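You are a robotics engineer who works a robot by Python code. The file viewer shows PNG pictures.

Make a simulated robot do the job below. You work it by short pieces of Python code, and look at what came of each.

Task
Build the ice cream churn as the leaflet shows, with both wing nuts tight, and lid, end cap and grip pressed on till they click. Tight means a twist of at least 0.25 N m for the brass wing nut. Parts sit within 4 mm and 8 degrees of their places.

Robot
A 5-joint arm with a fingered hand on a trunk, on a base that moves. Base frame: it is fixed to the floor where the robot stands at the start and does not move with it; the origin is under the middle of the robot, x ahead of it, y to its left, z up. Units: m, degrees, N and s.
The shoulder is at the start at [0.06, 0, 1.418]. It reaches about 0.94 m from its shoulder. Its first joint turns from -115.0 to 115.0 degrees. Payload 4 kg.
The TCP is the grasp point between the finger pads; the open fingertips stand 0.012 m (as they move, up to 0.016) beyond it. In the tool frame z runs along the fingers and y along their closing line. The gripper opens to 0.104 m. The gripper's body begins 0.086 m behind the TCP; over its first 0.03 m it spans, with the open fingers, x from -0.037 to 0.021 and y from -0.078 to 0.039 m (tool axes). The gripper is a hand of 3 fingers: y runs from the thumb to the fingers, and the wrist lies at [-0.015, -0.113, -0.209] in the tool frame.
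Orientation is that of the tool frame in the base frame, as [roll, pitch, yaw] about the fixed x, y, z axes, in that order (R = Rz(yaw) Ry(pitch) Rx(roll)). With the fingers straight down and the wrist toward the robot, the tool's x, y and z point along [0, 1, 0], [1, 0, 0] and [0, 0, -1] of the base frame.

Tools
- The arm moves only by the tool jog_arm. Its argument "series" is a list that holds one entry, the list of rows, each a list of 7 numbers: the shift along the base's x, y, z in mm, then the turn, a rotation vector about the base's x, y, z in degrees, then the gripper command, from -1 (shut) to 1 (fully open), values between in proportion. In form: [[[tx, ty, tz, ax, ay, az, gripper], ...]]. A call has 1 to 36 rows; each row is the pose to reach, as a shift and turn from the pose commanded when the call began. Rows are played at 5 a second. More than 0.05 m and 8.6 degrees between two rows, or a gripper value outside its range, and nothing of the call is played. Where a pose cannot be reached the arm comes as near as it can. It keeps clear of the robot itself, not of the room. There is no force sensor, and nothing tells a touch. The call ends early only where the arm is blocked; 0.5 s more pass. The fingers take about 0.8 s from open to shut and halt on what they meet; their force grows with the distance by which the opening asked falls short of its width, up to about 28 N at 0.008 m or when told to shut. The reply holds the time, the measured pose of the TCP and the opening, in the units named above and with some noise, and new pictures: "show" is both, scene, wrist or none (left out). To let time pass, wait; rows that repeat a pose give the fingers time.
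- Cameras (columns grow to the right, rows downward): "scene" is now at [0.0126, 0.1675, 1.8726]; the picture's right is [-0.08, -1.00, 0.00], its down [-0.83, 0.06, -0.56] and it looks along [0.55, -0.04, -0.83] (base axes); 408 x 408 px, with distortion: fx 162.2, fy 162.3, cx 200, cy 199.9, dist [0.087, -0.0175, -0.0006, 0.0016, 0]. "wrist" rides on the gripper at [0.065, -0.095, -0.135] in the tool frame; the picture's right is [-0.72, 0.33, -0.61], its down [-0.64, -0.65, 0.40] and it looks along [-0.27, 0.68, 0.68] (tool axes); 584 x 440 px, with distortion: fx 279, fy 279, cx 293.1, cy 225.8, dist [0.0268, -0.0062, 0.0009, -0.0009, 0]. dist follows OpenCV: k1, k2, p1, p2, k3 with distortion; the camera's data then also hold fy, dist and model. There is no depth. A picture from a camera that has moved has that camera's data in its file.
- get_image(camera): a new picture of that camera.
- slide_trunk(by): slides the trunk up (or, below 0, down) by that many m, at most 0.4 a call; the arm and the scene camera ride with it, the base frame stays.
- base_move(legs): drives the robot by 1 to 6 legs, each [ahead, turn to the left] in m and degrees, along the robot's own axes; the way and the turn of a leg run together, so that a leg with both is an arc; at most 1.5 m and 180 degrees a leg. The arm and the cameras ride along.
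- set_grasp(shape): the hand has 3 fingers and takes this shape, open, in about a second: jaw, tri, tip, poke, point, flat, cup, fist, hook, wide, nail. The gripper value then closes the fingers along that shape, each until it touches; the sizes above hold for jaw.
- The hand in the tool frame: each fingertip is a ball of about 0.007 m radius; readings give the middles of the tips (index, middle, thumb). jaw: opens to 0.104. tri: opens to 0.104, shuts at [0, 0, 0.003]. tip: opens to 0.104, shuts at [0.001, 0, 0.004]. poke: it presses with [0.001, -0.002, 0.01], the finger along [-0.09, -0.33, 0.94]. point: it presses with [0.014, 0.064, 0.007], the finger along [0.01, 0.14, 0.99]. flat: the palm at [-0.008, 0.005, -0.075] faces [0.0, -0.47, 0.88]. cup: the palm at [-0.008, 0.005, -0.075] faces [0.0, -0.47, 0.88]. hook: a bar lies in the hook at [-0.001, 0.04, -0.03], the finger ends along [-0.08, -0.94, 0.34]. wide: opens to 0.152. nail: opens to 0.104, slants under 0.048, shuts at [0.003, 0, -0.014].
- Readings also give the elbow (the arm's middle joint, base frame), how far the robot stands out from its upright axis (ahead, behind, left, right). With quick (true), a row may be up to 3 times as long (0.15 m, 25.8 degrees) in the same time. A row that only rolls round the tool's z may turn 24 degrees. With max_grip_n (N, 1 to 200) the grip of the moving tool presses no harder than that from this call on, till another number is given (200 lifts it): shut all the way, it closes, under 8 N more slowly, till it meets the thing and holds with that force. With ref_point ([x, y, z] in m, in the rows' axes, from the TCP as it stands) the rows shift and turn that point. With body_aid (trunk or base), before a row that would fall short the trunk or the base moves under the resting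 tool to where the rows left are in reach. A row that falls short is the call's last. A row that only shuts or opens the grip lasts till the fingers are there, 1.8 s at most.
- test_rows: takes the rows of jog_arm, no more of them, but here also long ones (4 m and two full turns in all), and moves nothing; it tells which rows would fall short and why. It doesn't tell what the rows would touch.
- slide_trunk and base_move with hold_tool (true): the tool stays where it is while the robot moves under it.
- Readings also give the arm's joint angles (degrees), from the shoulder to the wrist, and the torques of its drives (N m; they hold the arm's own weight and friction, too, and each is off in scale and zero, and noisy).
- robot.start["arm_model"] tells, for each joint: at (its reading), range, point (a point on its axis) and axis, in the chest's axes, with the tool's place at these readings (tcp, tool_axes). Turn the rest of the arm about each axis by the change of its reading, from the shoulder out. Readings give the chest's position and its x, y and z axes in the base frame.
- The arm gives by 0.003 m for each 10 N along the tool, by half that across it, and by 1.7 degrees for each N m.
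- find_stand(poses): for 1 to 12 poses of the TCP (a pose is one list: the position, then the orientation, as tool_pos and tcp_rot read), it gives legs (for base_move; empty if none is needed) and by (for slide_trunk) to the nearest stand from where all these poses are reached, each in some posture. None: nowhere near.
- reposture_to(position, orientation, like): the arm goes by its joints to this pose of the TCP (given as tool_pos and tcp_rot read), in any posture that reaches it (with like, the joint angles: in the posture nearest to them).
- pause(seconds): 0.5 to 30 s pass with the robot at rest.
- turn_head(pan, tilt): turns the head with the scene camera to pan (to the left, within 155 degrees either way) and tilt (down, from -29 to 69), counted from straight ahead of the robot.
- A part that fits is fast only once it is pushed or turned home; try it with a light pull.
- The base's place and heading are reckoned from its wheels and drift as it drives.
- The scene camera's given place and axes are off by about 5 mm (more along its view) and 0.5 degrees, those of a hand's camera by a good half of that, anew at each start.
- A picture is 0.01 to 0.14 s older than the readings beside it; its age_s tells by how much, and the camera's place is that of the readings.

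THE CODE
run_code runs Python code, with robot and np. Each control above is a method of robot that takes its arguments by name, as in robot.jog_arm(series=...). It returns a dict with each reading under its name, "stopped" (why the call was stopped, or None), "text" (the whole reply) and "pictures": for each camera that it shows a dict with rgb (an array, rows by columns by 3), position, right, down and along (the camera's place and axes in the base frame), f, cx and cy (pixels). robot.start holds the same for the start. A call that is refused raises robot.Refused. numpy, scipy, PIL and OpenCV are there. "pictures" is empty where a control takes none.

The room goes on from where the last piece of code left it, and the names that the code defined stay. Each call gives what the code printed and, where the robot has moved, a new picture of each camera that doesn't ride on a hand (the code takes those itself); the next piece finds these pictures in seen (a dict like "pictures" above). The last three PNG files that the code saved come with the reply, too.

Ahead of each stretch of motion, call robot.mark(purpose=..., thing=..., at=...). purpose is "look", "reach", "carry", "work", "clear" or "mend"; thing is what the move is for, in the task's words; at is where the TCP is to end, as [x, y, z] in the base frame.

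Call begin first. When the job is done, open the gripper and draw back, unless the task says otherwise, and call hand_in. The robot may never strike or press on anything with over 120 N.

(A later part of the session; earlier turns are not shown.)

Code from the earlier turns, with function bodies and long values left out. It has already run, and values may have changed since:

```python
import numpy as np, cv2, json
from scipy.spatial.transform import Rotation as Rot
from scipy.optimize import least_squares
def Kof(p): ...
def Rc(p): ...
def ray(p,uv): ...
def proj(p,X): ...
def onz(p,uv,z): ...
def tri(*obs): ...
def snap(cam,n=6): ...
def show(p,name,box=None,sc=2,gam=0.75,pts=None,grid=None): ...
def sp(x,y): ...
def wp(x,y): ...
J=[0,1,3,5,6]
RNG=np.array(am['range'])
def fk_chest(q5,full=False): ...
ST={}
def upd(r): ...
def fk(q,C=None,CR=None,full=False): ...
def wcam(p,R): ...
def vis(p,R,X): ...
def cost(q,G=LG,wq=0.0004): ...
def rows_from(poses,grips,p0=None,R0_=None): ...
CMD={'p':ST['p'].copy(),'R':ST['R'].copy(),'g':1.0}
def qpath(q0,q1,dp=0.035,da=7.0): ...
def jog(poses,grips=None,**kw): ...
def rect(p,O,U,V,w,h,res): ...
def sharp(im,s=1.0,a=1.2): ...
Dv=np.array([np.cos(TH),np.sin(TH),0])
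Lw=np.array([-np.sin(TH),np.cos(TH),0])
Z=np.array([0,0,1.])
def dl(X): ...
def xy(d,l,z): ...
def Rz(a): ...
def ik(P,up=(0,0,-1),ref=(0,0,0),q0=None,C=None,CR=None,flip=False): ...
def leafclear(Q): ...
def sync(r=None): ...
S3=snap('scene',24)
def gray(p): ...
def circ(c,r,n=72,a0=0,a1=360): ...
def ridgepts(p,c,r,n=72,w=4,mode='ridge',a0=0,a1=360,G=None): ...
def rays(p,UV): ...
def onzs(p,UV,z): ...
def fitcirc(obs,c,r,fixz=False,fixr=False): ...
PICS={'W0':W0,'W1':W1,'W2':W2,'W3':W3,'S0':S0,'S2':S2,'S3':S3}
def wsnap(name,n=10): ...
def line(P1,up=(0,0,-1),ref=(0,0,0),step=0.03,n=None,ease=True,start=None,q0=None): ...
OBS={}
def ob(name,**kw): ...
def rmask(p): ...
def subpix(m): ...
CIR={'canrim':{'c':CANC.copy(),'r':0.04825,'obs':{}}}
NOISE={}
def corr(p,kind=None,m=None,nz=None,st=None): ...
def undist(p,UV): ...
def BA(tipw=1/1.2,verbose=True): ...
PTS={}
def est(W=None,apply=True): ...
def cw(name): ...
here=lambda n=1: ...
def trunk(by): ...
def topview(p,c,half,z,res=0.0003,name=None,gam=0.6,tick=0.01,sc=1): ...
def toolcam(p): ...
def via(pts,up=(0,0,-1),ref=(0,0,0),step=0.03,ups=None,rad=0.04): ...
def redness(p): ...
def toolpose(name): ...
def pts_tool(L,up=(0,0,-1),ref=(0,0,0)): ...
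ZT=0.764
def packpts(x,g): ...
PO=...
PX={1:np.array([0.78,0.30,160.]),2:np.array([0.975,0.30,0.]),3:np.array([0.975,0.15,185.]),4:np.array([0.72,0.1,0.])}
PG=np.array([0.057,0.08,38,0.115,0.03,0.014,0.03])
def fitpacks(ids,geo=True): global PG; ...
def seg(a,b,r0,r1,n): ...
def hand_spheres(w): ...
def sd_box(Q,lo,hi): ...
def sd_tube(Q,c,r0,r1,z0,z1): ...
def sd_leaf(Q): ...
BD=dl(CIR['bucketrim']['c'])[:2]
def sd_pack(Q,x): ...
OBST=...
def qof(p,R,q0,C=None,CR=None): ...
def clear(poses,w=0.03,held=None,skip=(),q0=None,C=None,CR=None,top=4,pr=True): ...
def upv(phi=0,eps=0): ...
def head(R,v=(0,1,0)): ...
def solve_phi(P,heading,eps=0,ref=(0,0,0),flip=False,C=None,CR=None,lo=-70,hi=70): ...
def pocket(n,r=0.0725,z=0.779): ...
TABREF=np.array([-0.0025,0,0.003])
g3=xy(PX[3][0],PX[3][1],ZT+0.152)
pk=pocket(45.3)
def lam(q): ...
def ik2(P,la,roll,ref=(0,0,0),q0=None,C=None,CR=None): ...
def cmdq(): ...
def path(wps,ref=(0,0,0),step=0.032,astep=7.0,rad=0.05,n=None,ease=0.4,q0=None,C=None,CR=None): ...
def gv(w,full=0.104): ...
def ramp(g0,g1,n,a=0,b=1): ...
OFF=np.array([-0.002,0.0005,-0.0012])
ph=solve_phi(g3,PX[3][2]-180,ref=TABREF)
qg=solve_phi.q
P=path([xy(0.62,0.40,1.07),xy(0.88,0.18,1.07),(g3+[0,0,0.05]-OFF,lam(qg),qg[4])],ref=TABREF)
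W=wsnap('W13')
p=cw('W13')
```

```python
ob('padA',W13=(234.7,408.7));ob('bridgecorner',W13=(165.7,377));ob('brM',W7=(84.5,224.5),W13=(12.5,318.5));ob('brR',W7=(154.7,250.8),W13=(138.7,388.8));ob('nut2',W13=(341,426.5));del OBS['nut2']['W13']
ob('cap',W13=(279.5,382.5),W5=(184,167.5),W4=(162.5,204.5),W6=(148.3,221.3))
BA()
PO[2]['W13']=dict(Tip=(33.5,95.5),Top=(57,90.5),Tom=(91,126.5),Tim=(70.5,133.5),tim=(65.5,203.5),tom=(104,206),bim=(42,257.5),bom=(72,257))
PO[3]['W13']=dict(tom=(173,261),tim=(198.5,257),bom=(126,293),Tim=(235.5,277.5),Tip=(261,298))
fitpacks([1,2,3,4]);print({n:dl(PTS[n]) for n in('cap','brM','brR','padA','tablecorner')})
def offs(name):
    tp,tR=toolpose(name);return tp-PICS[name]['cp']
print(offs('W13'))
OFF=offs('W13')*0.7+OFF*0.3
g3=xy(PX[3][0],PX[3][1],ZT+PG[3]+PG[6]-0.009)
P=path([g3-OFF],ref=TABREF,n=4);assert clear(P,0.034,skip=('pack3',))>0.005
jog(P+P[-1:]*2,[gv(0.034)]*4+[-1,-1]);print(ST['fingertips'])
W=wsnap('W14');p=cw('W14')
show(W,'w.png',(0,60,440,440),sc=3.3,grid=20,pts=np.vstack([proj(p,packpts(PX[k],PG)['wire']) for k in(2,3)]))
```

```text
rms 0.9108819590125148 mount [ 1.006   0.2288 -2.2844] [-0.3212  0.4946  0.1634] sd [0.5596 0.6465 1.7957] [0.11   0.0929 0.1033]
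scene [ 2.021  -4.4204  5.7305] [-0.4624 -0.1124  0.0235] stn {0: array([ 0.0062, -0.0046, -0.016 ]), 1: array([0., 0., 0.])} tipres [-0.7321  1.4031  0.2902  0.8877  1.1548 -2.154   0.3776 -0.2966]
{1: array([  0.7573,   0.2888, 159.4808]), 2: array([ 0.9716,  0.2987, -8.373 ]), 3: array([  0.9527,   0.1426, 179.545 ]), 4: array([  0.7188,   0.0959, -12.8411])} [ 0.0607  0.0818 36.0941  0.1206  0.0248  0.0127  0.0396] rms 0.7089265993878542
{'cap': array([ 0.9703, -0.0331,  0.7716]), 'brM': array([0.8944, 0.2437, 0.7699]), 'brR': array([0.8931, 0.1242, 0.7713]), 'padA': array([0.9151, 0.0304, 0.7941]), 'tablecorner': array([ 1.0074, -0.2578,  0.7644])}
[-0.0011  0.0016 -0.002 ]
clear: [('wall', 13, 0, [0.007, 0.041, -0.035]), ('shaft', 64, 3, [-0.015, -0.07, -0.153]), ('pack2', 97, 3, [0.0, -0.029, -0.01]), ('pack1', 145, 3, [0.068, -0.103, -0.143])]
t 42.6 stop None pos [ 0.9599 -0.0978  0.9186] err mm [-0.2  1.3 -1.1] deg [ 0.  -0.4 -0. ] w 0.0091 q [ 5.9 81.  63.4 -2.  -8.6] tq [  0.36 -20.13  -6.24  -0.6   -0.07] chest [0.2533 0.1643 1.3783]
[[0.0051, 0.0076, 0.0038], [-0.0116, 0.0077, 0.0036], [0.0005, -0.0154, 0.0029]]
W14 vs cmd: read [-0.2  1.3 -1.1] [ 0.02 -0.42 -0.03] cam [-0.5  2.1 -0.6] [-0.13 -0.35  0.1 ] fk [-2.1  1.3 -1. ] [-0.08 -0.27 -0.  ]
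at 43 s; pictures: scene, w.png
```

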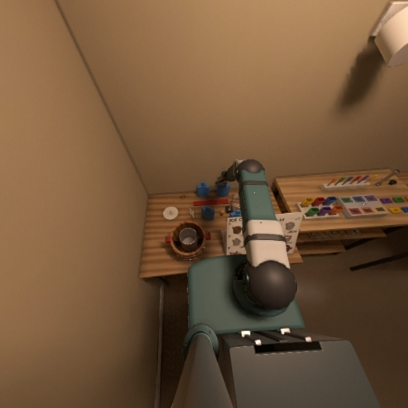

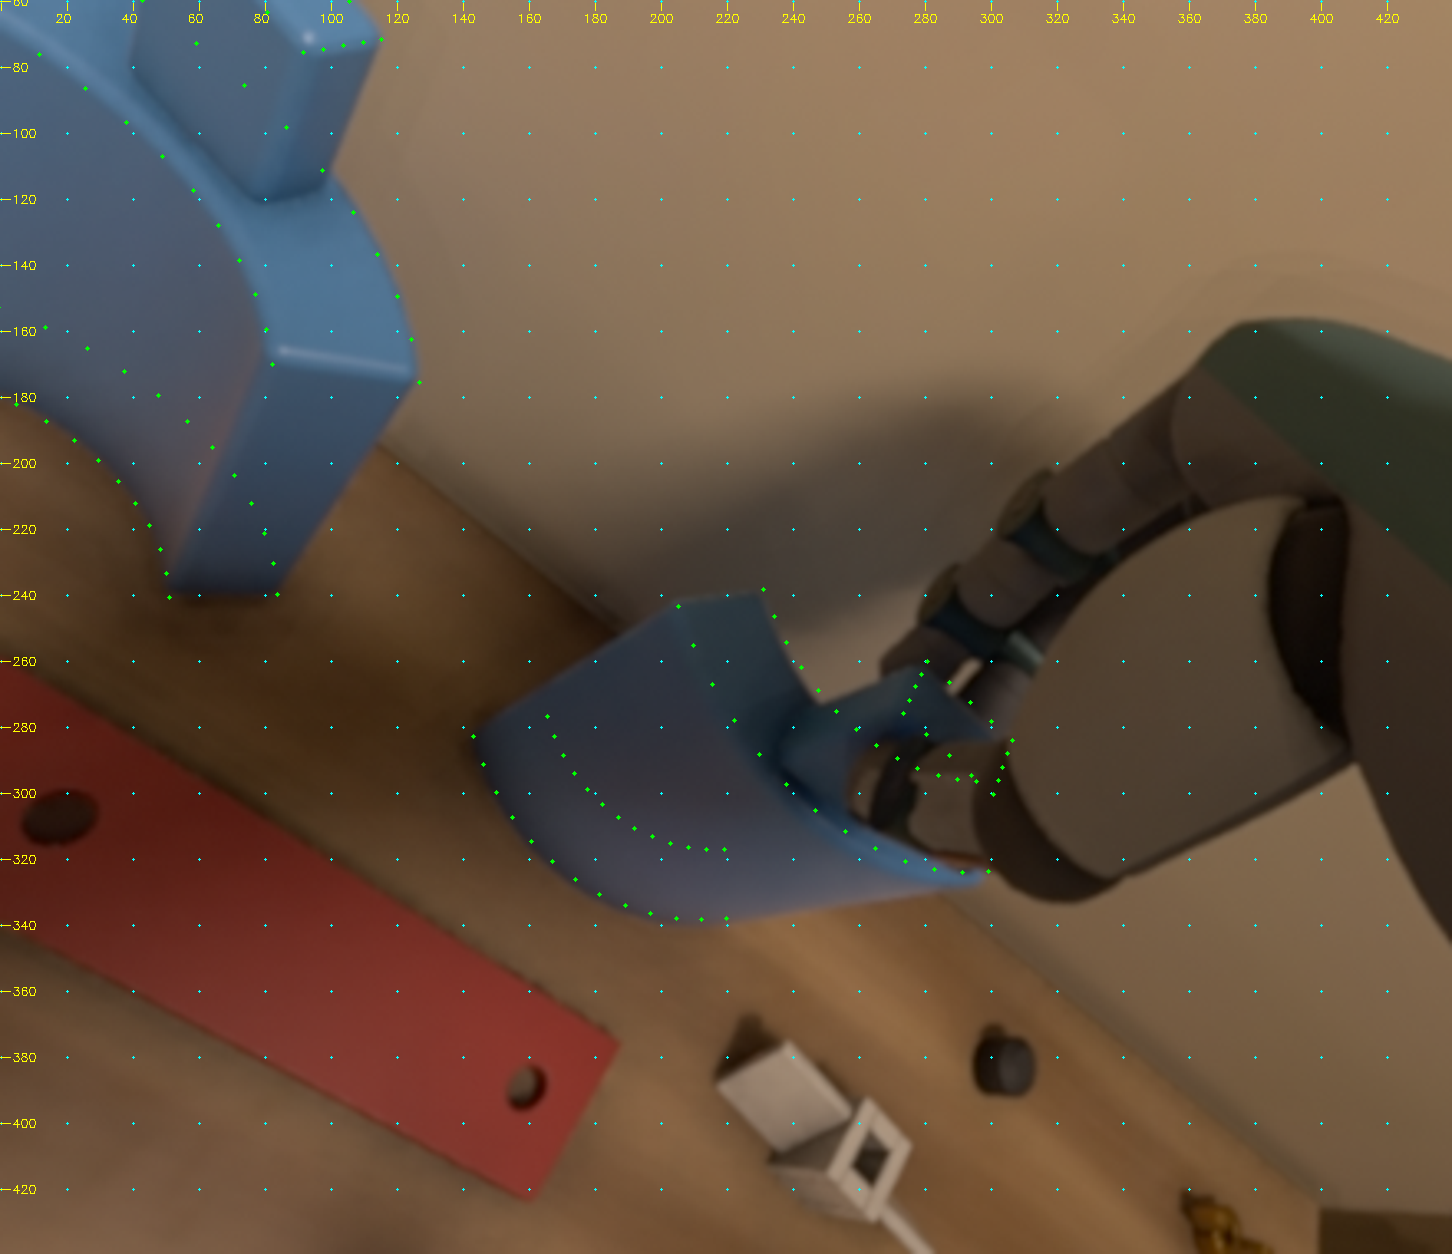

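```python
ob('brM',W14=(17.7,307.3));ob('brR',W14=(159.3,389));ob('bridgecorner',W14=(187.7,376));ob('padA',W14=(263.7,410.7));ob('cap',W14=(307,382.7))
def pack_in_tool(x,tp,tR):
    "rigid pose (R,t) of the pack's own frame (origin: foot under the tab, x outward, z up) in the tool frame"
    Rw=np.c_[Dv,Lw,Z]@Rz(x[2]);return tR.T@Rw,tR.T@(xy(x[0],x[1],ZT if len(x)<4 else x[3])-tp)
def packlocal():
    M=packpts([0,0,0,0],PG);return {k:dl(v) for k,v in M.items()}
def heldspheres(H):
    S=[[*(H[0]@np.array([0.072*(np.cos(a)-1),0.072*np.sin(a),z])+H[1]),0.012] for a in np.radians([-30,-15,0,15,30]) for z in(0.011,0.06,0.11)]
    return np.array(S)
H=pack_in_tool(PX[3],*toolpose('W14'));del OBST['pack3']
robot.mark(purpose='carry',thing='ice pack',at=list(map(float,xy(pk[0],pk[1],0.935))))
top=xy(pk[0],pk[1],1.10);qf,e=ik(top,H[0][:,2],TABREF,flip=1);print(qf,e)
P=path([xy(0.945,0.143,1.13),(xy(0.88,0.22,1.19),25,20),(xy(0.70,0.42,1.17),-25,150),(top-OFF,lam(qf),qf[4])],ref=TABREF,astep=8);print(len(P))
assert clear(P,0.013,heldspheres(H),skip=('table',))>0.005
jog(P,-1);print(ST['fingertips'])
W=wsnap('W15');p=cw('W15');tc=toolcam(W);L_=packlocal()
show(W,'w.png',(0,100,440,440),sc=3.3,grid=20,gam=0.6,pts=np.vstack([proj(tc,L_['wire']@H[0].T+H[1]),proj(p,circ(CIR['can2']['c'],0.0487,36)),proj(p,circ(CIR['bucketrim']['c'],0.0928,60))]))
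```

```text
[-37.6939  53.853   83.7363  80.0902 171.3956] 7.462509710840976e-10
32
clear: [('wall', 21, 0, [0.007, 0.035, -0.035]), ('can', 30, 31, [0.045, 0.008, 0.141]), ('studL', 36, 31, [-0.026, 0.008, 0.147]), ('bucket', 42, 31, [-0.026, 0.008, 0.147])]
t 49.6 stop None pos [0.7296 0.3053 1.1029] err mm [-2.  -0.4 -1.6] deg [-0.2  0.  -0.1] w 0.0055 q [-37.6  53.6  84.1  80.  171.6] tq [  0.7  -19.05  -5.45   0.48  -0.06] chest [0.2534 0.1641 1.3783]
[[0.0073, 0.0072, 0.0029], [-0.0101, 0.0068, 0.004], [0.0016, -0.0152, 0.0037]]
W15 vs cmd: read [-2.  -0.4 -1.6] [-0.2   0.04 -0.11] cam [-2.3  0.1 -0.1] [-0.27  0.11 -0.03] fk [-2.1 -0.2 -0.9] [-0.11 -0.03 -0.04]
at 50 s; pictures: scene, w.png
```

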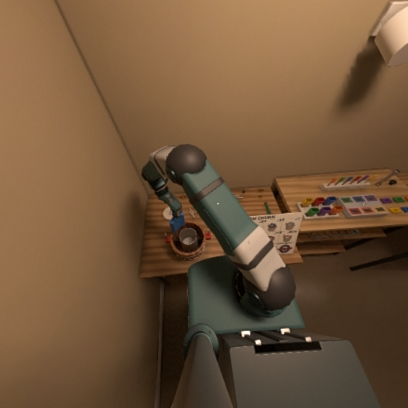

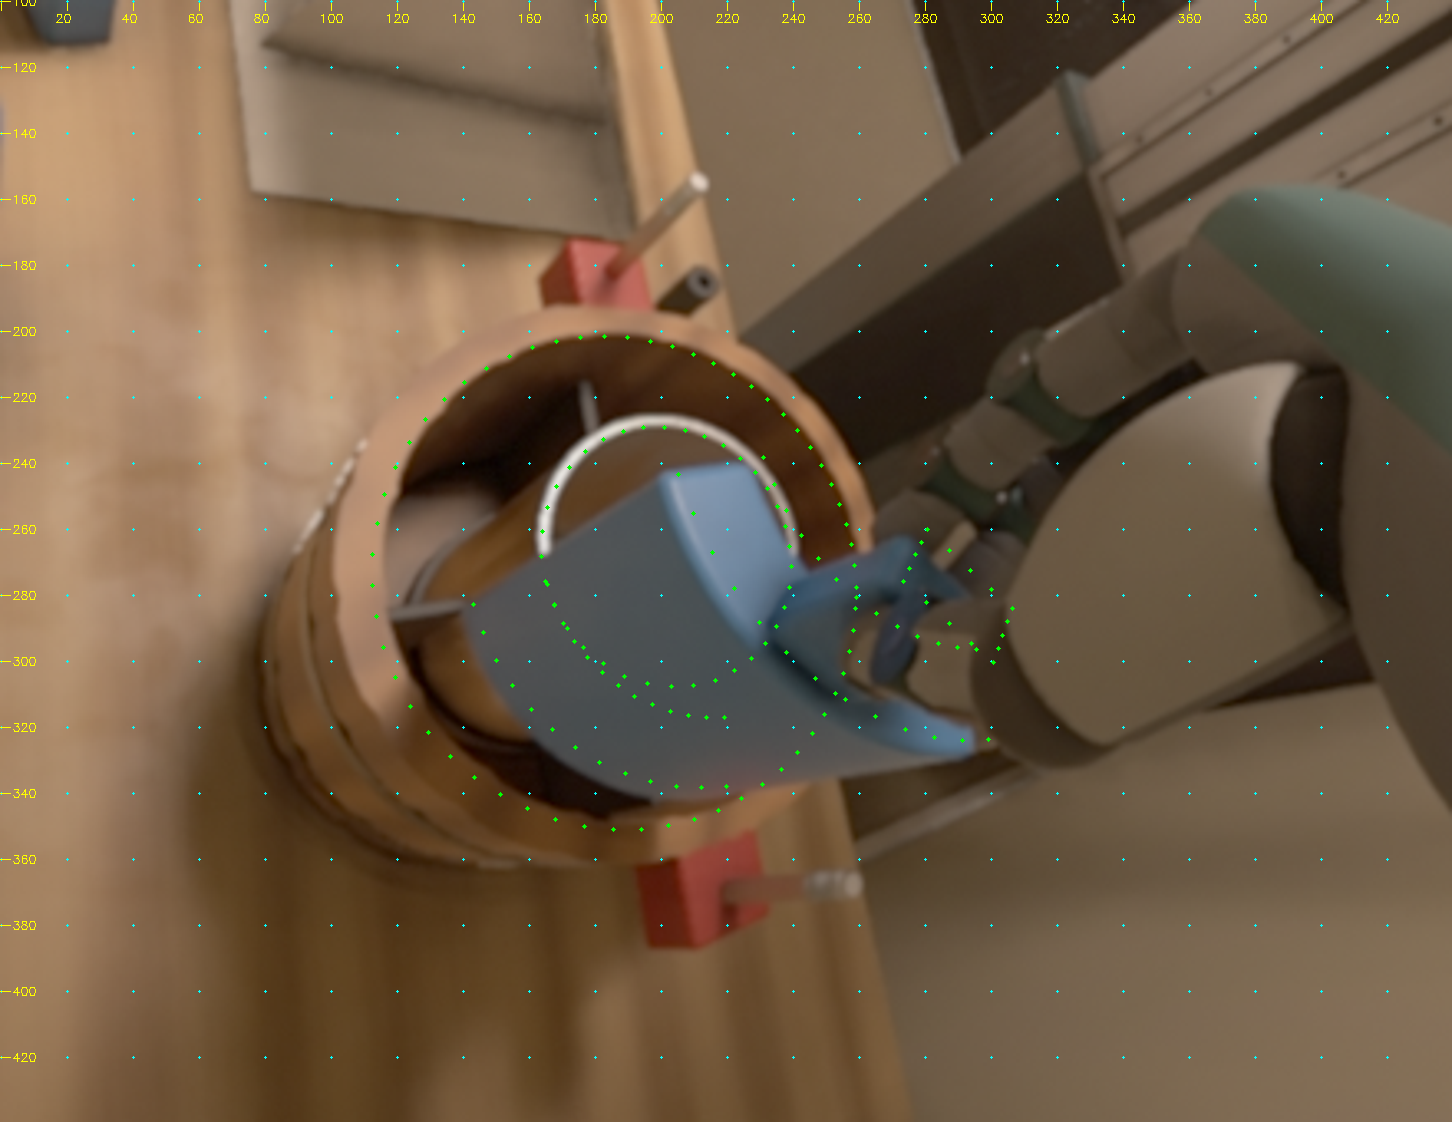

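```python
p=cw('W15')
c,r_,e=fitcirc([(p,[(164.3,262),(170,241),(198,226.7),(222,235),(235,249),(240,264)])],CIR['can2']['c'],0.0487,fixr=True,fixz=True)
U=np.array([u for u in ridgepts(p,c,0.0487,n=60,w=3) if u[1]<262 and not(195<u[0]<235 and u[1]>237)]);CIR['can2']['obs']['W15']=U
c,r_,e=fitcirc([(p,[(116,270),(130,221),(185,200.5),(240,228),(259,262),(124,303),(140,324),(180,347)])],CIR['bucketrim']['c'],0.0928,fixz=True);print(c,r_)
U2=np.array([u for u in ridgepts(p,c,r_,n=72,w=3,mode='up') if (u[1]<262 or u[0]<125 or (u[1]>330 and u[0]<185))]);CIR['bucketrim']['obs']['W15']=U2
ob('studRtop',W15=(211.5,155));ob('sp1',W15=(212.5,185));ob('studLtop',W15=(258.3,367.7),W12=(189,139),W9=(198.7,118.5))
ob('lugL',W15=(232.5,376));del OBS['lugL']['W15']
ob('leafbackL',W15=(76,157.3),W7=(24,382.5))
ob('lugLfar',W15=(210.5,387),W12=(169,174.7),W9=(176.5,160));del OBS['lugLfar']
BA();print({n:(dl(CIR[n]['c']),CIR[n]['r']) for n in CIR},{n:dl(PTS[n]) for n in('studRtop','studLtop','sp1','tablecorner','brM','leafbackL')})
print({k:np.r_[v[:3]*1e3,np.degrees(v[3:])].round(2) for k,v in NOISE.items()})
p=cw('W15');show(W,'w.png',(80,130,330,400),sc=5,grid=20,gam=0.6,pts=np.vstack([U,U2]))
```

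```text
[0.6622 0.2712 0.909 ] 0.09262533106996779
rms 0.9161110966996707 mount [ 0.9866  0.8169 -4.1031] [-0.2426  0.4907  0.1504] sd [0.5225 0.5371 0.8658] [0.0988 0.0803 0.0804]
scene [0.5826 1.283  4.986 ] [-0.2514 -0.0538 -0.0238] stn {0: array([ 0.0057, -0.0013, -0.0136]), 1: array([0., 0., 0.])} tipres [-0.7561  1.1103  0.1323  0.5102  1.0278 -2.3018  0.1258 -0.5332]
{'canrim': (array([ 0.8149, -0.0688,  0.9116]), np.float64(0.04883724373574419)), 'bucketrim': (array([0.5751, 0.4299, 0.9102]), np.float64(0.09282638703315728)), 'can2': (array([0.5763, 0.4297, 0.9247]), np.float64(0.049168247057582125))} {'studRtop': array([0.5737, 0.3099, 0.9829]), 'studLtop': array([0.5757, 0.5504, 0.9807]), 'sp1': array([0.4598, 0.2515, 0.8055]), 'tablecorner': array([ 1.0068, -0.2568,  0.7656]), 'brM': array([0.8931, 0.2445, 0.7716]), 'leafbackL': array([0.659 , 0.2029, 0.7627])}
{'W0': array([-0.03, -0.01,  0.5 , -0.04,  0.  ,  0.01]), 'W1': array([ 0.14,  0.  ,  0.03,  0.05, -0.09, -0.02]), 'W2': array([-0.05, -0.08,  0.25,  0.  , -0.02, -0.04]), 'W3': array([ 0.25, -0.43, -0.22,  0.01, -0.03,  0.08]), 'W4': array([-0.24,  0.28, -0.22, -0.02,  0.02, -0.01]), 'W5': array([ 0.43,  0.11,  0.3 , -0.02, -0.02,  0.01]), 'W6': array([-0.07,  0.24, -0.11,  0.03,  0.02, -0.02]), 'W7': array([-0.02, -0.03, -0.08, -0.01,  0.02, -0.04]), 'W8': array([-0.43, -0.05,  0.55,  0.02,  0.03,  0.01]), 'W9': array([ 0.44,  0.35, -0.36,  0.  , -0.  ,  0.06]), 'W10': array([-0.01, -0.97,  0.62,  0.2 ,  0.05, -0.09]), 'W12': array([-0.56,  0.68, -0.68, -0.12, -0.  ,  0.05]), 'S0': array([-0.1 ,  0.01, -0.12,  0.01,  0.08, -0.01]), 'S2': array([ 0.12, -0.14, -0.04, -0.04, -0.03,  0.  ]), 'S3': array([ 0.01,  0.08,  0.07,  0.02, -0.03,  0.01]), 'W13': array([ 0.22, -0.16,  0.42, -0.06, -0.02,  0.01]),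 'W14': array([-0.4 , -0.24, -0.39,  0.02,  0.04, -0.  ]), 'W15': array([ 0.29,  0.27, -0.5 ,  0.02,  0.01, -0.05])}
at 50 s; pictures: w.png
```

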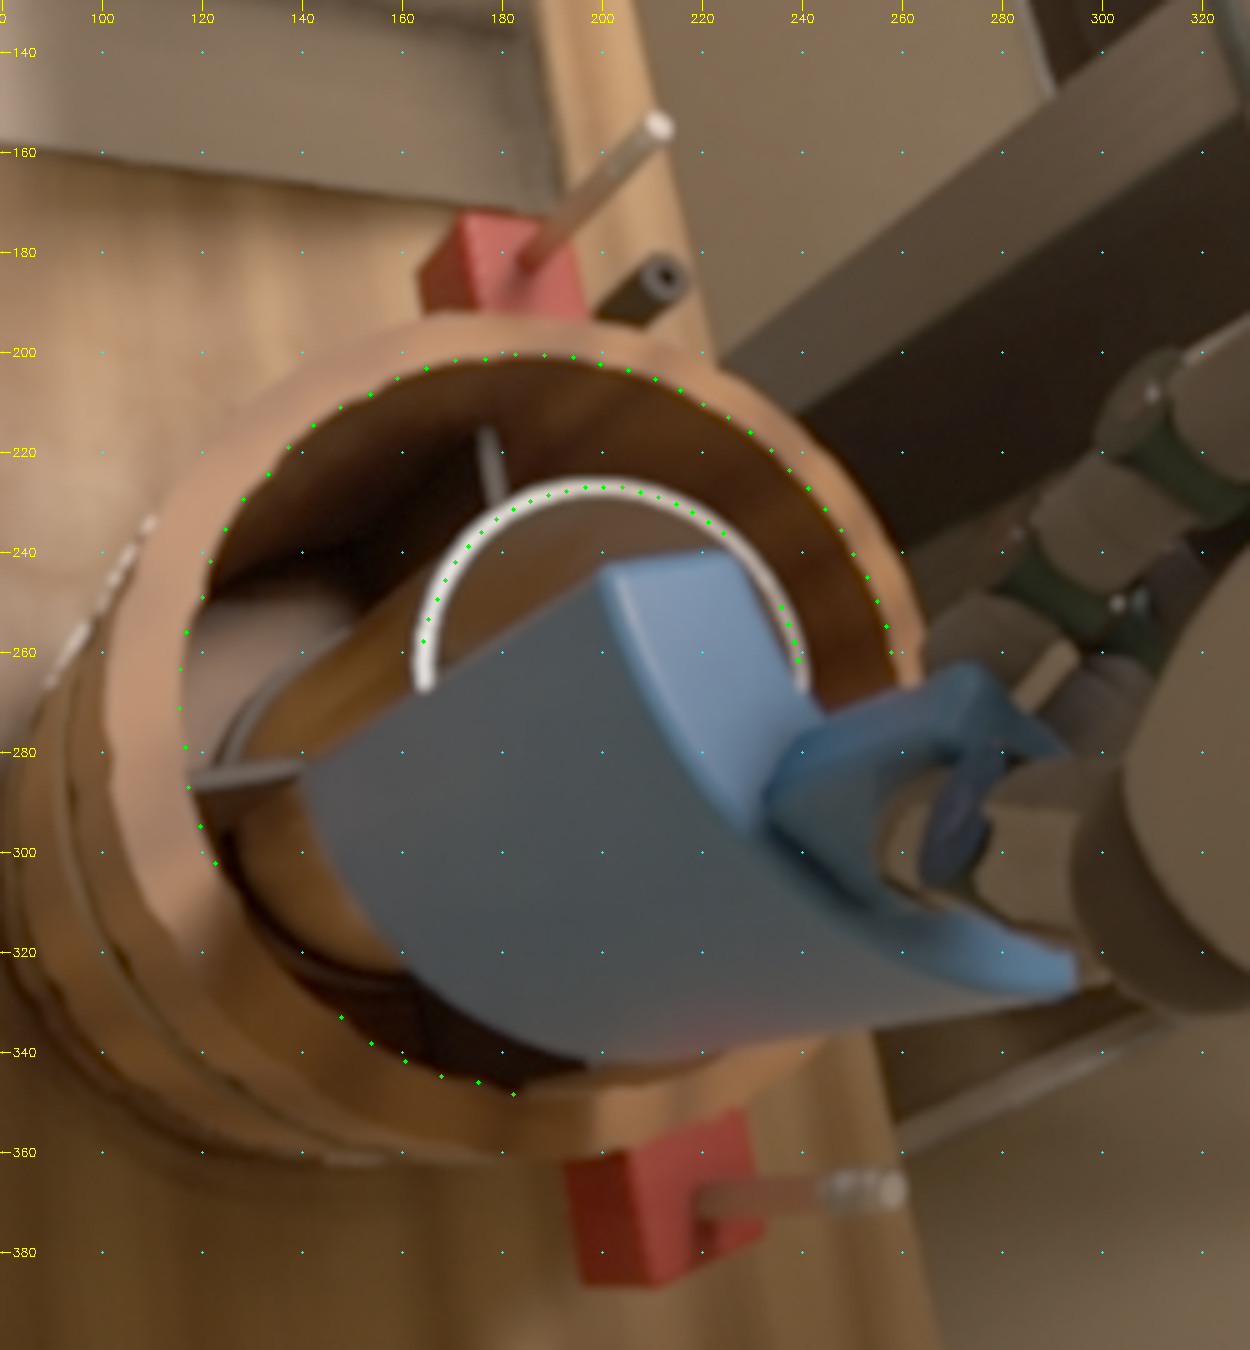

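```python
ZT=0.765;BD=np.array([0.5755,0.4299]);BROT=-0.5;ZF=0.780
fitpacks([1,2,3,4])
def fit_held(W,H0,cor,arc=None,sig=(0.002,3.0),tabpt=None,show_=True):
    tc=toolcam(W);L=packlocal();piv=np.array([0,0,0.15])
    A=np.array([[PG[1]*np.cos(a)-(PG[0]+PG[1])/2,PG[1]*np.sin(a),0] for a in np.radians(np.linspace(-PG[2],PG[2],120))])
    def mk(x): R=Rot.from_rotvec(np.radians(x[3:])).as_matrix()@H0[0];return R,H0[0]@piv+H0[1]+x[:3]-R@piv
    def f(x):
        R,t=mk(x);o=[x[:3]/sig[0],x[3:]/sig[1],((proj(tc,np.array([L[k] for k in cor])@R.T+t)-np.array(list(cor.values())))/0.7).ravel()]
        if arc is not None:
            U=proj(tc,A@R.T+t)
            for u in arc:
                i=min(np.argmin(np.linalg.norm(U-u,axis=1)),len(U)-2);T=U[i+1]-U[i];T/=np.linalg.norm(T);o.append([((u[0]-U[i,0])*T[1]-(u[1]-U[i,1])*T[0])/0.5])
        if tabpt is not None: o.append([((R@piv+t)[tabpt[0]]-tabpt[1])/0.0007])
        return np.concatenate(o)
    s=least_squares(f,np.zeros(6),x_scale=[1e-3]*3+[1]*3,loss='soft_l1',f_scale=2);print('held',(s.x[:3]*1e3).round(1),s.x[3:].round(1),'rms',np.sqrt(np.mean(s.fun**2)).round(2))
    return mk(s.x)
H0=pack_in_tool(PX[3],*toolpose('W14'))
H=fit_held(W,H0,dict(tom=(200,242.5),tim=(226.5,239),bom=(139.5,282.5),Tim=(274.5,261),top=(295.5,328.5)),arc=[(144,297),(152,312),(162,324),(180,337.3),(197,342)],tabpt=(1,-0.004))
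print(H)
def packworld(H,tp,tR):
    R=tR@H[0];return dl(tp+tR@H[1]),head(R,(1,0,0)),(np.degrees(R[:,2]@Dv),np.degrees(R[:,2]@Lw))
print(packworld(H,*toolpose('W15')),pocket(45+BROT,0.0715))
show(W,'w.png',(80,130,330,400),sc=5,gam=0.6,pts=proj(toolcam(W),packlocal()['wire']@H[0].T+H[1]))
```

```text
{1: array([  0.7561,   0.2893, 159.5134]), 2: array([ 0.9704,  0.2994, -8.2738]), 3: array([  0.9515,   0.1434, 179.5782]), 4: array([  0.7178,   0.0965, -12.8092])} [ 0.0606  0.0816 36.1265  0.1209  0.0248  0.0126  0.0394] rms 0.6836492783384704
held [ 2.5 -3.7  1.7] [ 0.8 -0.5  2.7] rms 1.06
(array([[ 0.0524, -0.9952, -0.0831],
       [-0.9984, -0.0539,  0.0159],
       [-0.0203,  0.0822, -0.9964]]), array([ 0.0126, -0.0074,  0.155 ]))
(array([0.6331, 0.484 , 0.9484]), np.float64(39.98244524945353), (np.float64(-0.002010237255033296), np.float64(-0.45978651155584815))) [ 0.6265  0.48   44.5     0.779 ]
at 50 s; pictures: w.png
```

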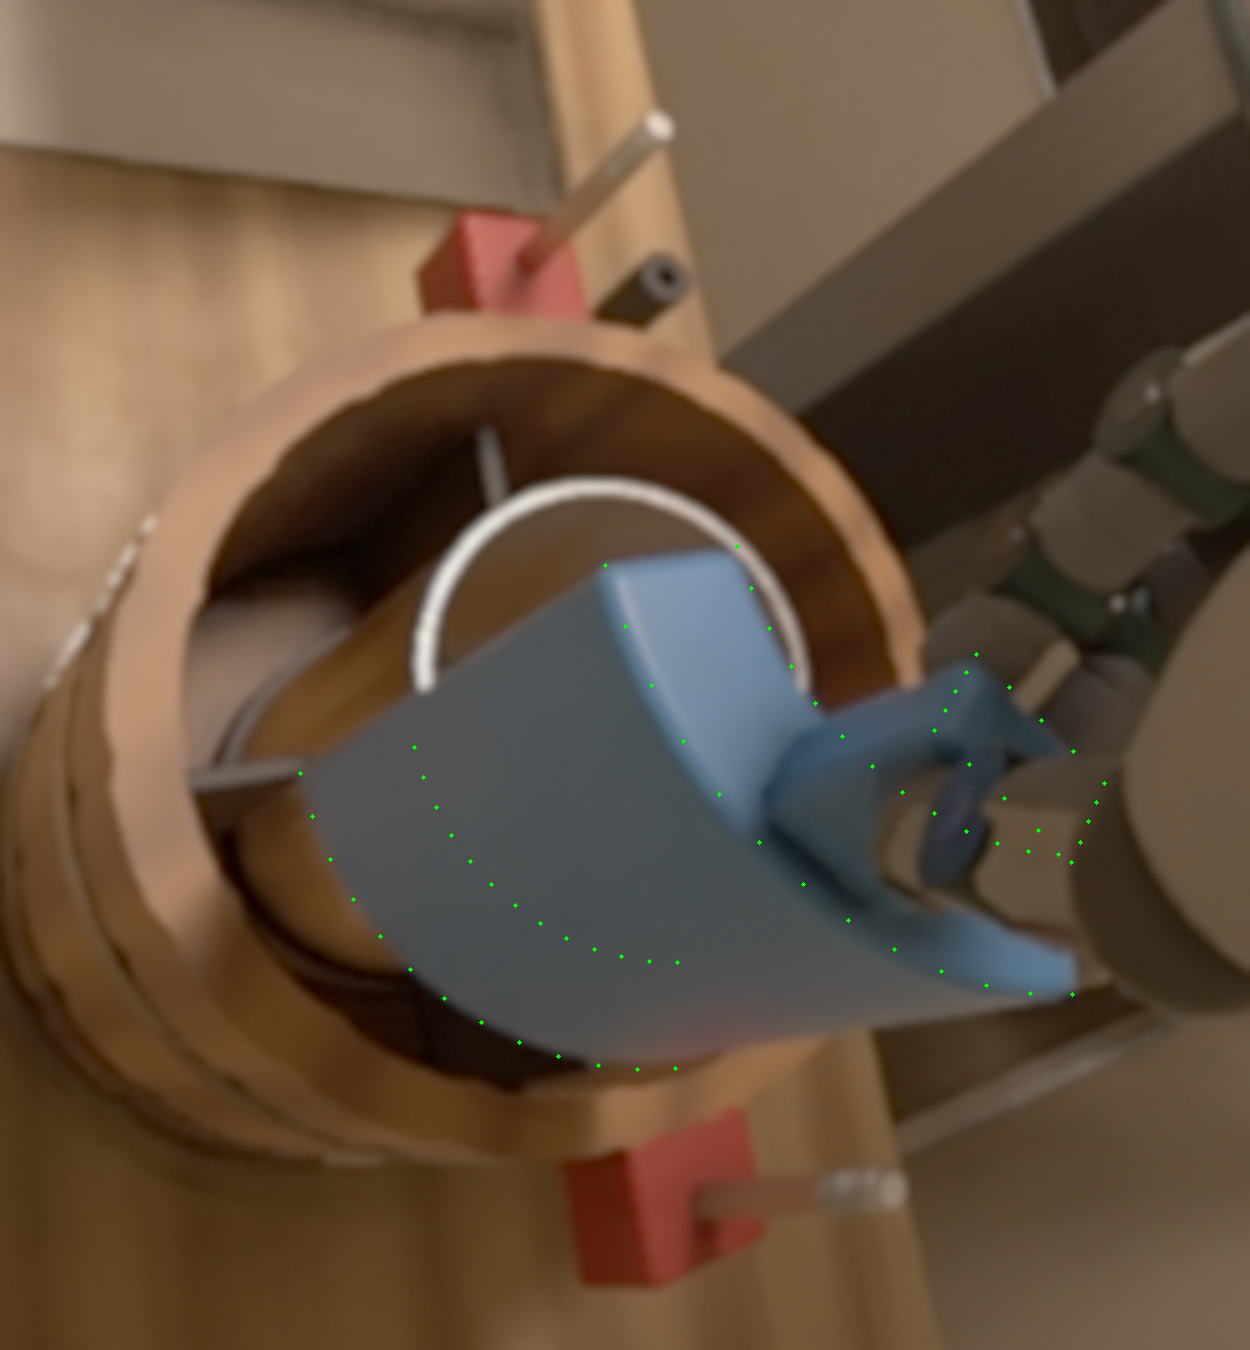

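```python
def place_q(H,P,heading,wt=1.0,ref=None,q0=None,C=None,CR=None):
    "joints that put the held thing's origin at P, trading heading error against tilt"
    ref=H[1] if ref is None else ref
    def f(q):
        p,R=fk(q,C,CR);Ro=R@H[0];return np.r_[(p+R@ref-P)*2e4,np.degrees(Ro[:2,2])*wt,0 if heading is None else (head(Ro,(1,0,0))-heading+180)%360-180]
    s=least_squares(f,np.clip(cmdq() if q0 is None else q0,RNG[J,0]+.3,RNG[J,1]-.3),bounds=(RNG[J,0]+.2,RNG[J,1]-.2),x_scale=50);print('place',s.x.round(1),'tilt',(s.fun[3:5]/wt).round(1),'yaw err',s.fun[5].round(1),'pos',(s.fun[:3]/20).round(2));return s.x
def offref(name,ref):
    tp,tR=toolpose(name);W=PICS[name];return tp+tR@ref-(W['cp']+W['cR']@ref)
pk=pocket(45+BROT,0.0718,ZF);O=offref('W15',H[1]);print(O)
foot=xy(pk[0],pk[1],ZF)
q=place_q(H,foot-O,pk[2],wt=0.9)
P=path([(foot-O+[0,0,0.150],lam(q),q[4]),foot-O+[0,0,0.02]],ref=H[1],step=0.022,rad=0.01);clear(P,0.013,heldspheres(H),skip=('table',))
jog(P,-1)
W=wsnap('W16',20);p=cw('W16');print(packworld(H,*toolpose('W16')))
show(W,'w.png',(40,100,360,440),sc=4,gam=0.55,grid=20,pts=np.vstack([proj(toolcam(W),packlocal()['wire']@H[0].T+H[1]),proj(p,circ([*xy(*BD,0)[:2],0.9247],0.049,36))]))
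```

```text
[-0.0023 -0.0001 -0.0006]
place [-36.6  75.9  71.9  70.3 168.1] tilt [ 0.9 -2.5] yaw err -2.7 pos [-0.  0.  0.]
clear: [('bucket', 3, 6, [-0.025, 0.0, 0.147]), ('can', 10, 6, [-0.033, 0.002, 0.049]), ('lugs', 18, 2, [-0.025, 0.0, 0.147]), ('studL', 37, 0, [-0.025, 0.0, 0.147])]
t 52.1 stop stopped in row 7: the arm was blocked; the commanded pose is now the measured one pos [0.7291 0.3084 0.9973] err mm [ 1.3  9.7 41.3] deg [-0.3 -0.5  0.3] w 0.004 q [-37.3  67.3  77.6  72.9 168.7] tq [  2.05 -16.26  -3.83  -0.21  -0.1 ] chest [0.2531 0.1655 1.3772]
clock: 52.1
tool_pos: [0.7291, 0.3084, 0.9973]
tcp_rot: [179.8, 6.9, -59.3]
width: 0.004
shape: jaw
fingertips: [[0.006, 0.0001, 0.0002], [-0.0098, -0.0001, 0.0008], [0.0017, -0.0209, 0.0039]]
joint angles: [-37.3, 67.3, 0.0, 77.6, 0.0, 72.9, 168.7]
joint torques: [2.05, -16.26, 0.65, -3.83, 0.01, -0.21, -0.1]
elbow: [0.6147, 0.2702, 1.4757]
joints allow a turn about the tool's z of: [0.0, 0.0]
trunk travel left (down, up): [-0.893, 0.097]
robot x, y, heading: [0.2497, 0.1667, -15.3]
stands out: [0.575, 0.286, 0.404, 0.326]
chest position: [0.2531, 0.1655, 1.3772]
chest axes: [[0.9632, -0.2689, 0.0008], [0.2689, 0.9632, -0.0003], [-0.0007, 0.0006, 1.0]]
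head pan, tilt: [-4.3, 56.2]
stopped in row 7: the arm was blocked; the commanded pose is now the measured one
W16 vs cmd: read [ 1.3  9.7 41.3] [-0.25 -0.47  0.34] cam [ 0.1  9.  42.6] [-0.28 -0.36  0.46] fk [ 1.9  8.4 40.4] [-0.31 -0.47  0.33]
(array([0.6278, 0.4892, 0.8431]), np.float64(42.219818955173906), (np.float64(1.1168714797909975), np.float64(-1.94726607694597)))
at 52 s; pictures: scene, w.png
```

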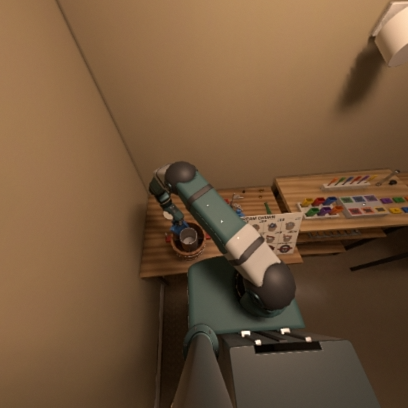

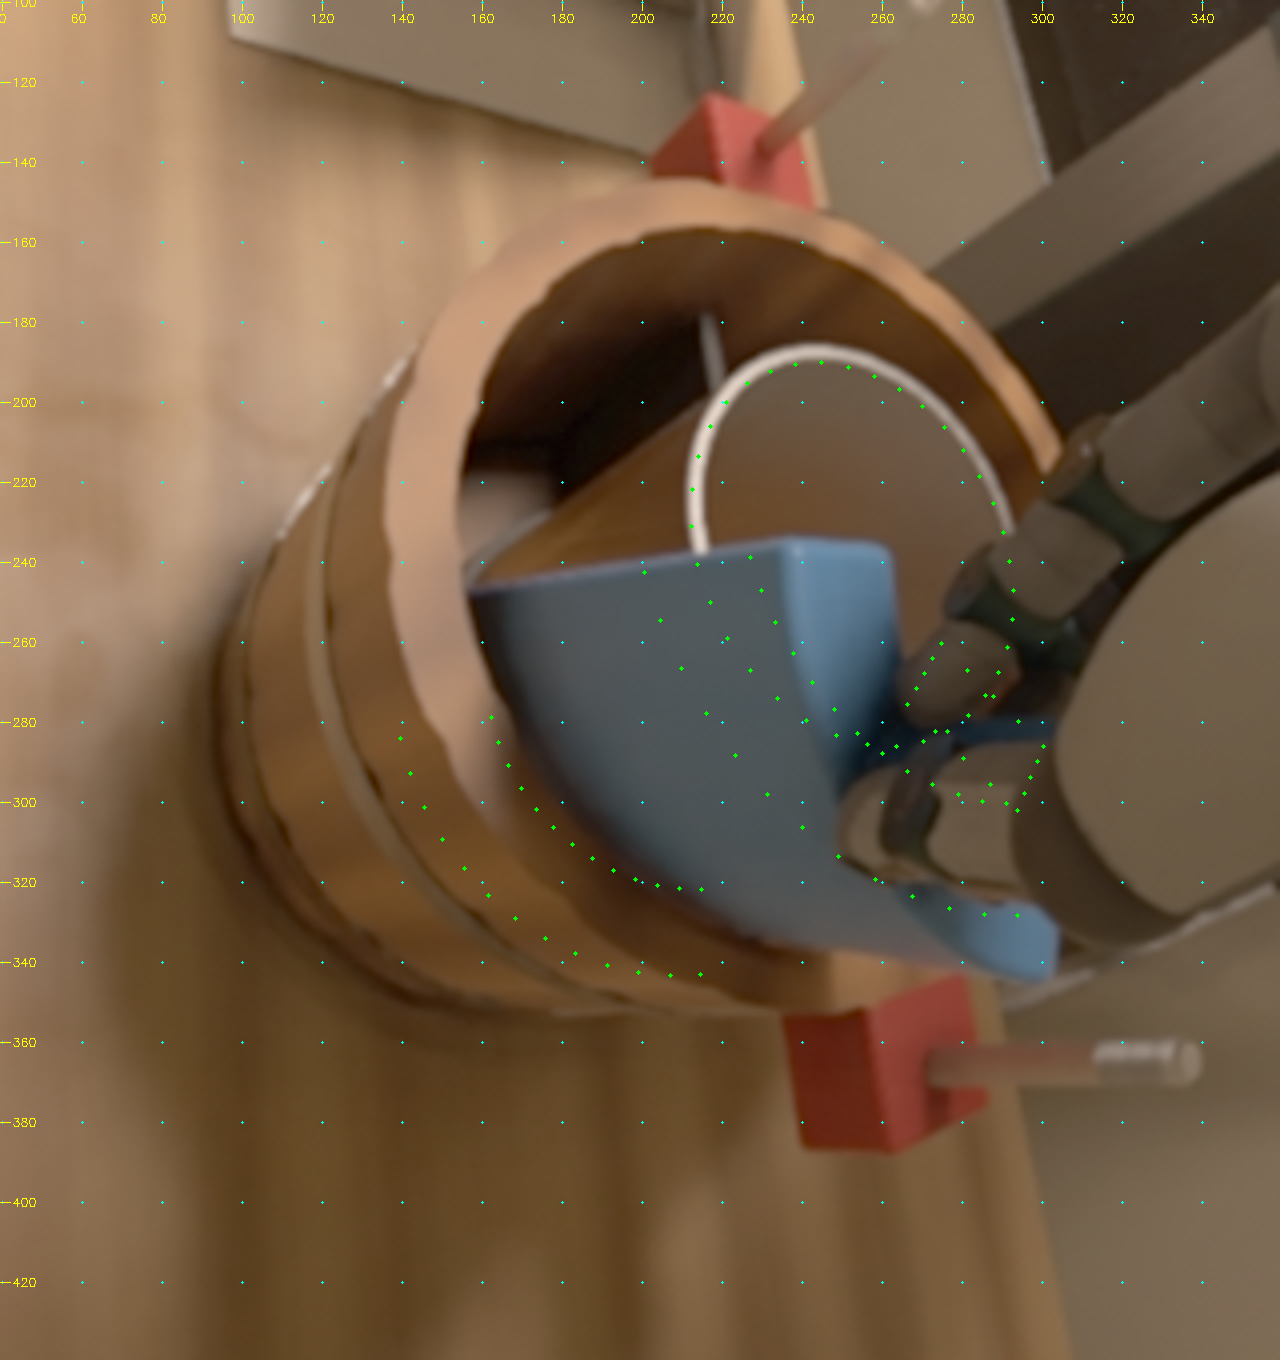

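```python
H_old=H
W['rgb']=snap('wrist',40)['rgb']
H1=(Rot.from_euler('y',-12,degrees=True).as_matrix()@H[0],H[1]+[0,0,-0.025])
for h0 in (H1,(H[0],H[1]+[0,0,-0.025])):
    Hn=fit_held(W,h0,dict(tom=(235.5,234),tim=(262,236),top=(302,345),tip=(304,327)),sig=(0.02,15))
    tp,tR=toolpose('W16');print(packworld(Hn,tp,tR))
    L=packlocal()
    for k in('bom','bim','bop','bip','tom','tim','top','tip','Tim','Tip'):
        X=dl(tp+tR@(Hn[0]@L[k]+Hn[1]));v=X[:2]-BD;print(k,X,'r',np.hypot(*v).round(4),'ang',np.degrees(np.arctan2(v[1],v[0])).round(1))
show(W,'w.png',(100,160,360,400),sc=5.5,gam=0.5,grid=20,pts=proj(toolcam(W),packlocal()['wire']@Hn[0].T+Hn[1]))
S=snap('scene',30);q=dict(S);q['rgb']=sharp(S['rgb'],1,1);show(q,'s.png',(155,195,225,270),14,gam=0.55)
```

```text
held [-43.8  -5.8  10. ] [-5.7 21.2 11.6] rms 4.16
(array([0.6291, 0.4727, 0.8605]), np.float64(30.441468107871934), (np.float64(-0.7051038206990574), np.float64(8.78939498212485)))
bom [0.6492 0.4292 0.8675] r 0.0737 ang -0.5
bim [0.6283 0.4312 0.8669] r 0.0528 ang 1.4
bop [0.6001 0.5109 0.8542] r 0.0846 ang 73.1
bip [0.5919 0.4918 0.857 ] r 0.064 ang 75.2
tom [0.6477 0.4478 0.9869] r 0.0744 ang 13.9
tim [0.6268 0.4497 0.9864] r 0.055 ang 21.1
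top [0.5987 0.5294 0.9737] r 0.1022 ang 76.9
tip [0.5904 0.5104 0.9765] r 0.0818 ang 79.5
Tim [0.6281 0.4835 1.021 ] r 0.0751 ang 45.6
Tip [0.6154 0.5046 1.0176] r 0.0847 ang 61.9
held [-12.6  -6.2  10. ] [-4.3  9.8 11.7] rms 4.13
(array([0.6307, 0.4723, 0.8612]), np.float64(30.83087411559637), (np.float64(-1.1956592080084005), np.float64(9.040679365204017)))
bom [0.651  0.4291 0.8686] r 0.0755 ang -0.6
bim [0.6301 0.4308 0.8679] r 0.0546 ang 1.0
bop [0.6015 0.5103 0.8546] r 0.0845 ang 72.1
bip [0.5933 0.4912 0.8574] r 0.0638 ang 73.8
tom [0.6485 0.4481 0.988 ] r 0.0752 ang 14.0
tim [0.6276 0.4499 0.9873] r 0.0558 ang 21.0
top [0.5989 0.5294 0.9739] r 0.1022 ang 76.7
tip [0.5908 0.5103 0.9768] r 0.0818 ang 79.2
Tim [0.6283 0.4839 1.0218] r 0.0755 ang 45.6
Tip [0.6155 0.5049 1.0181] r 0.085 ang 61.9
at 52 s; pictures: w.png, s.png
```

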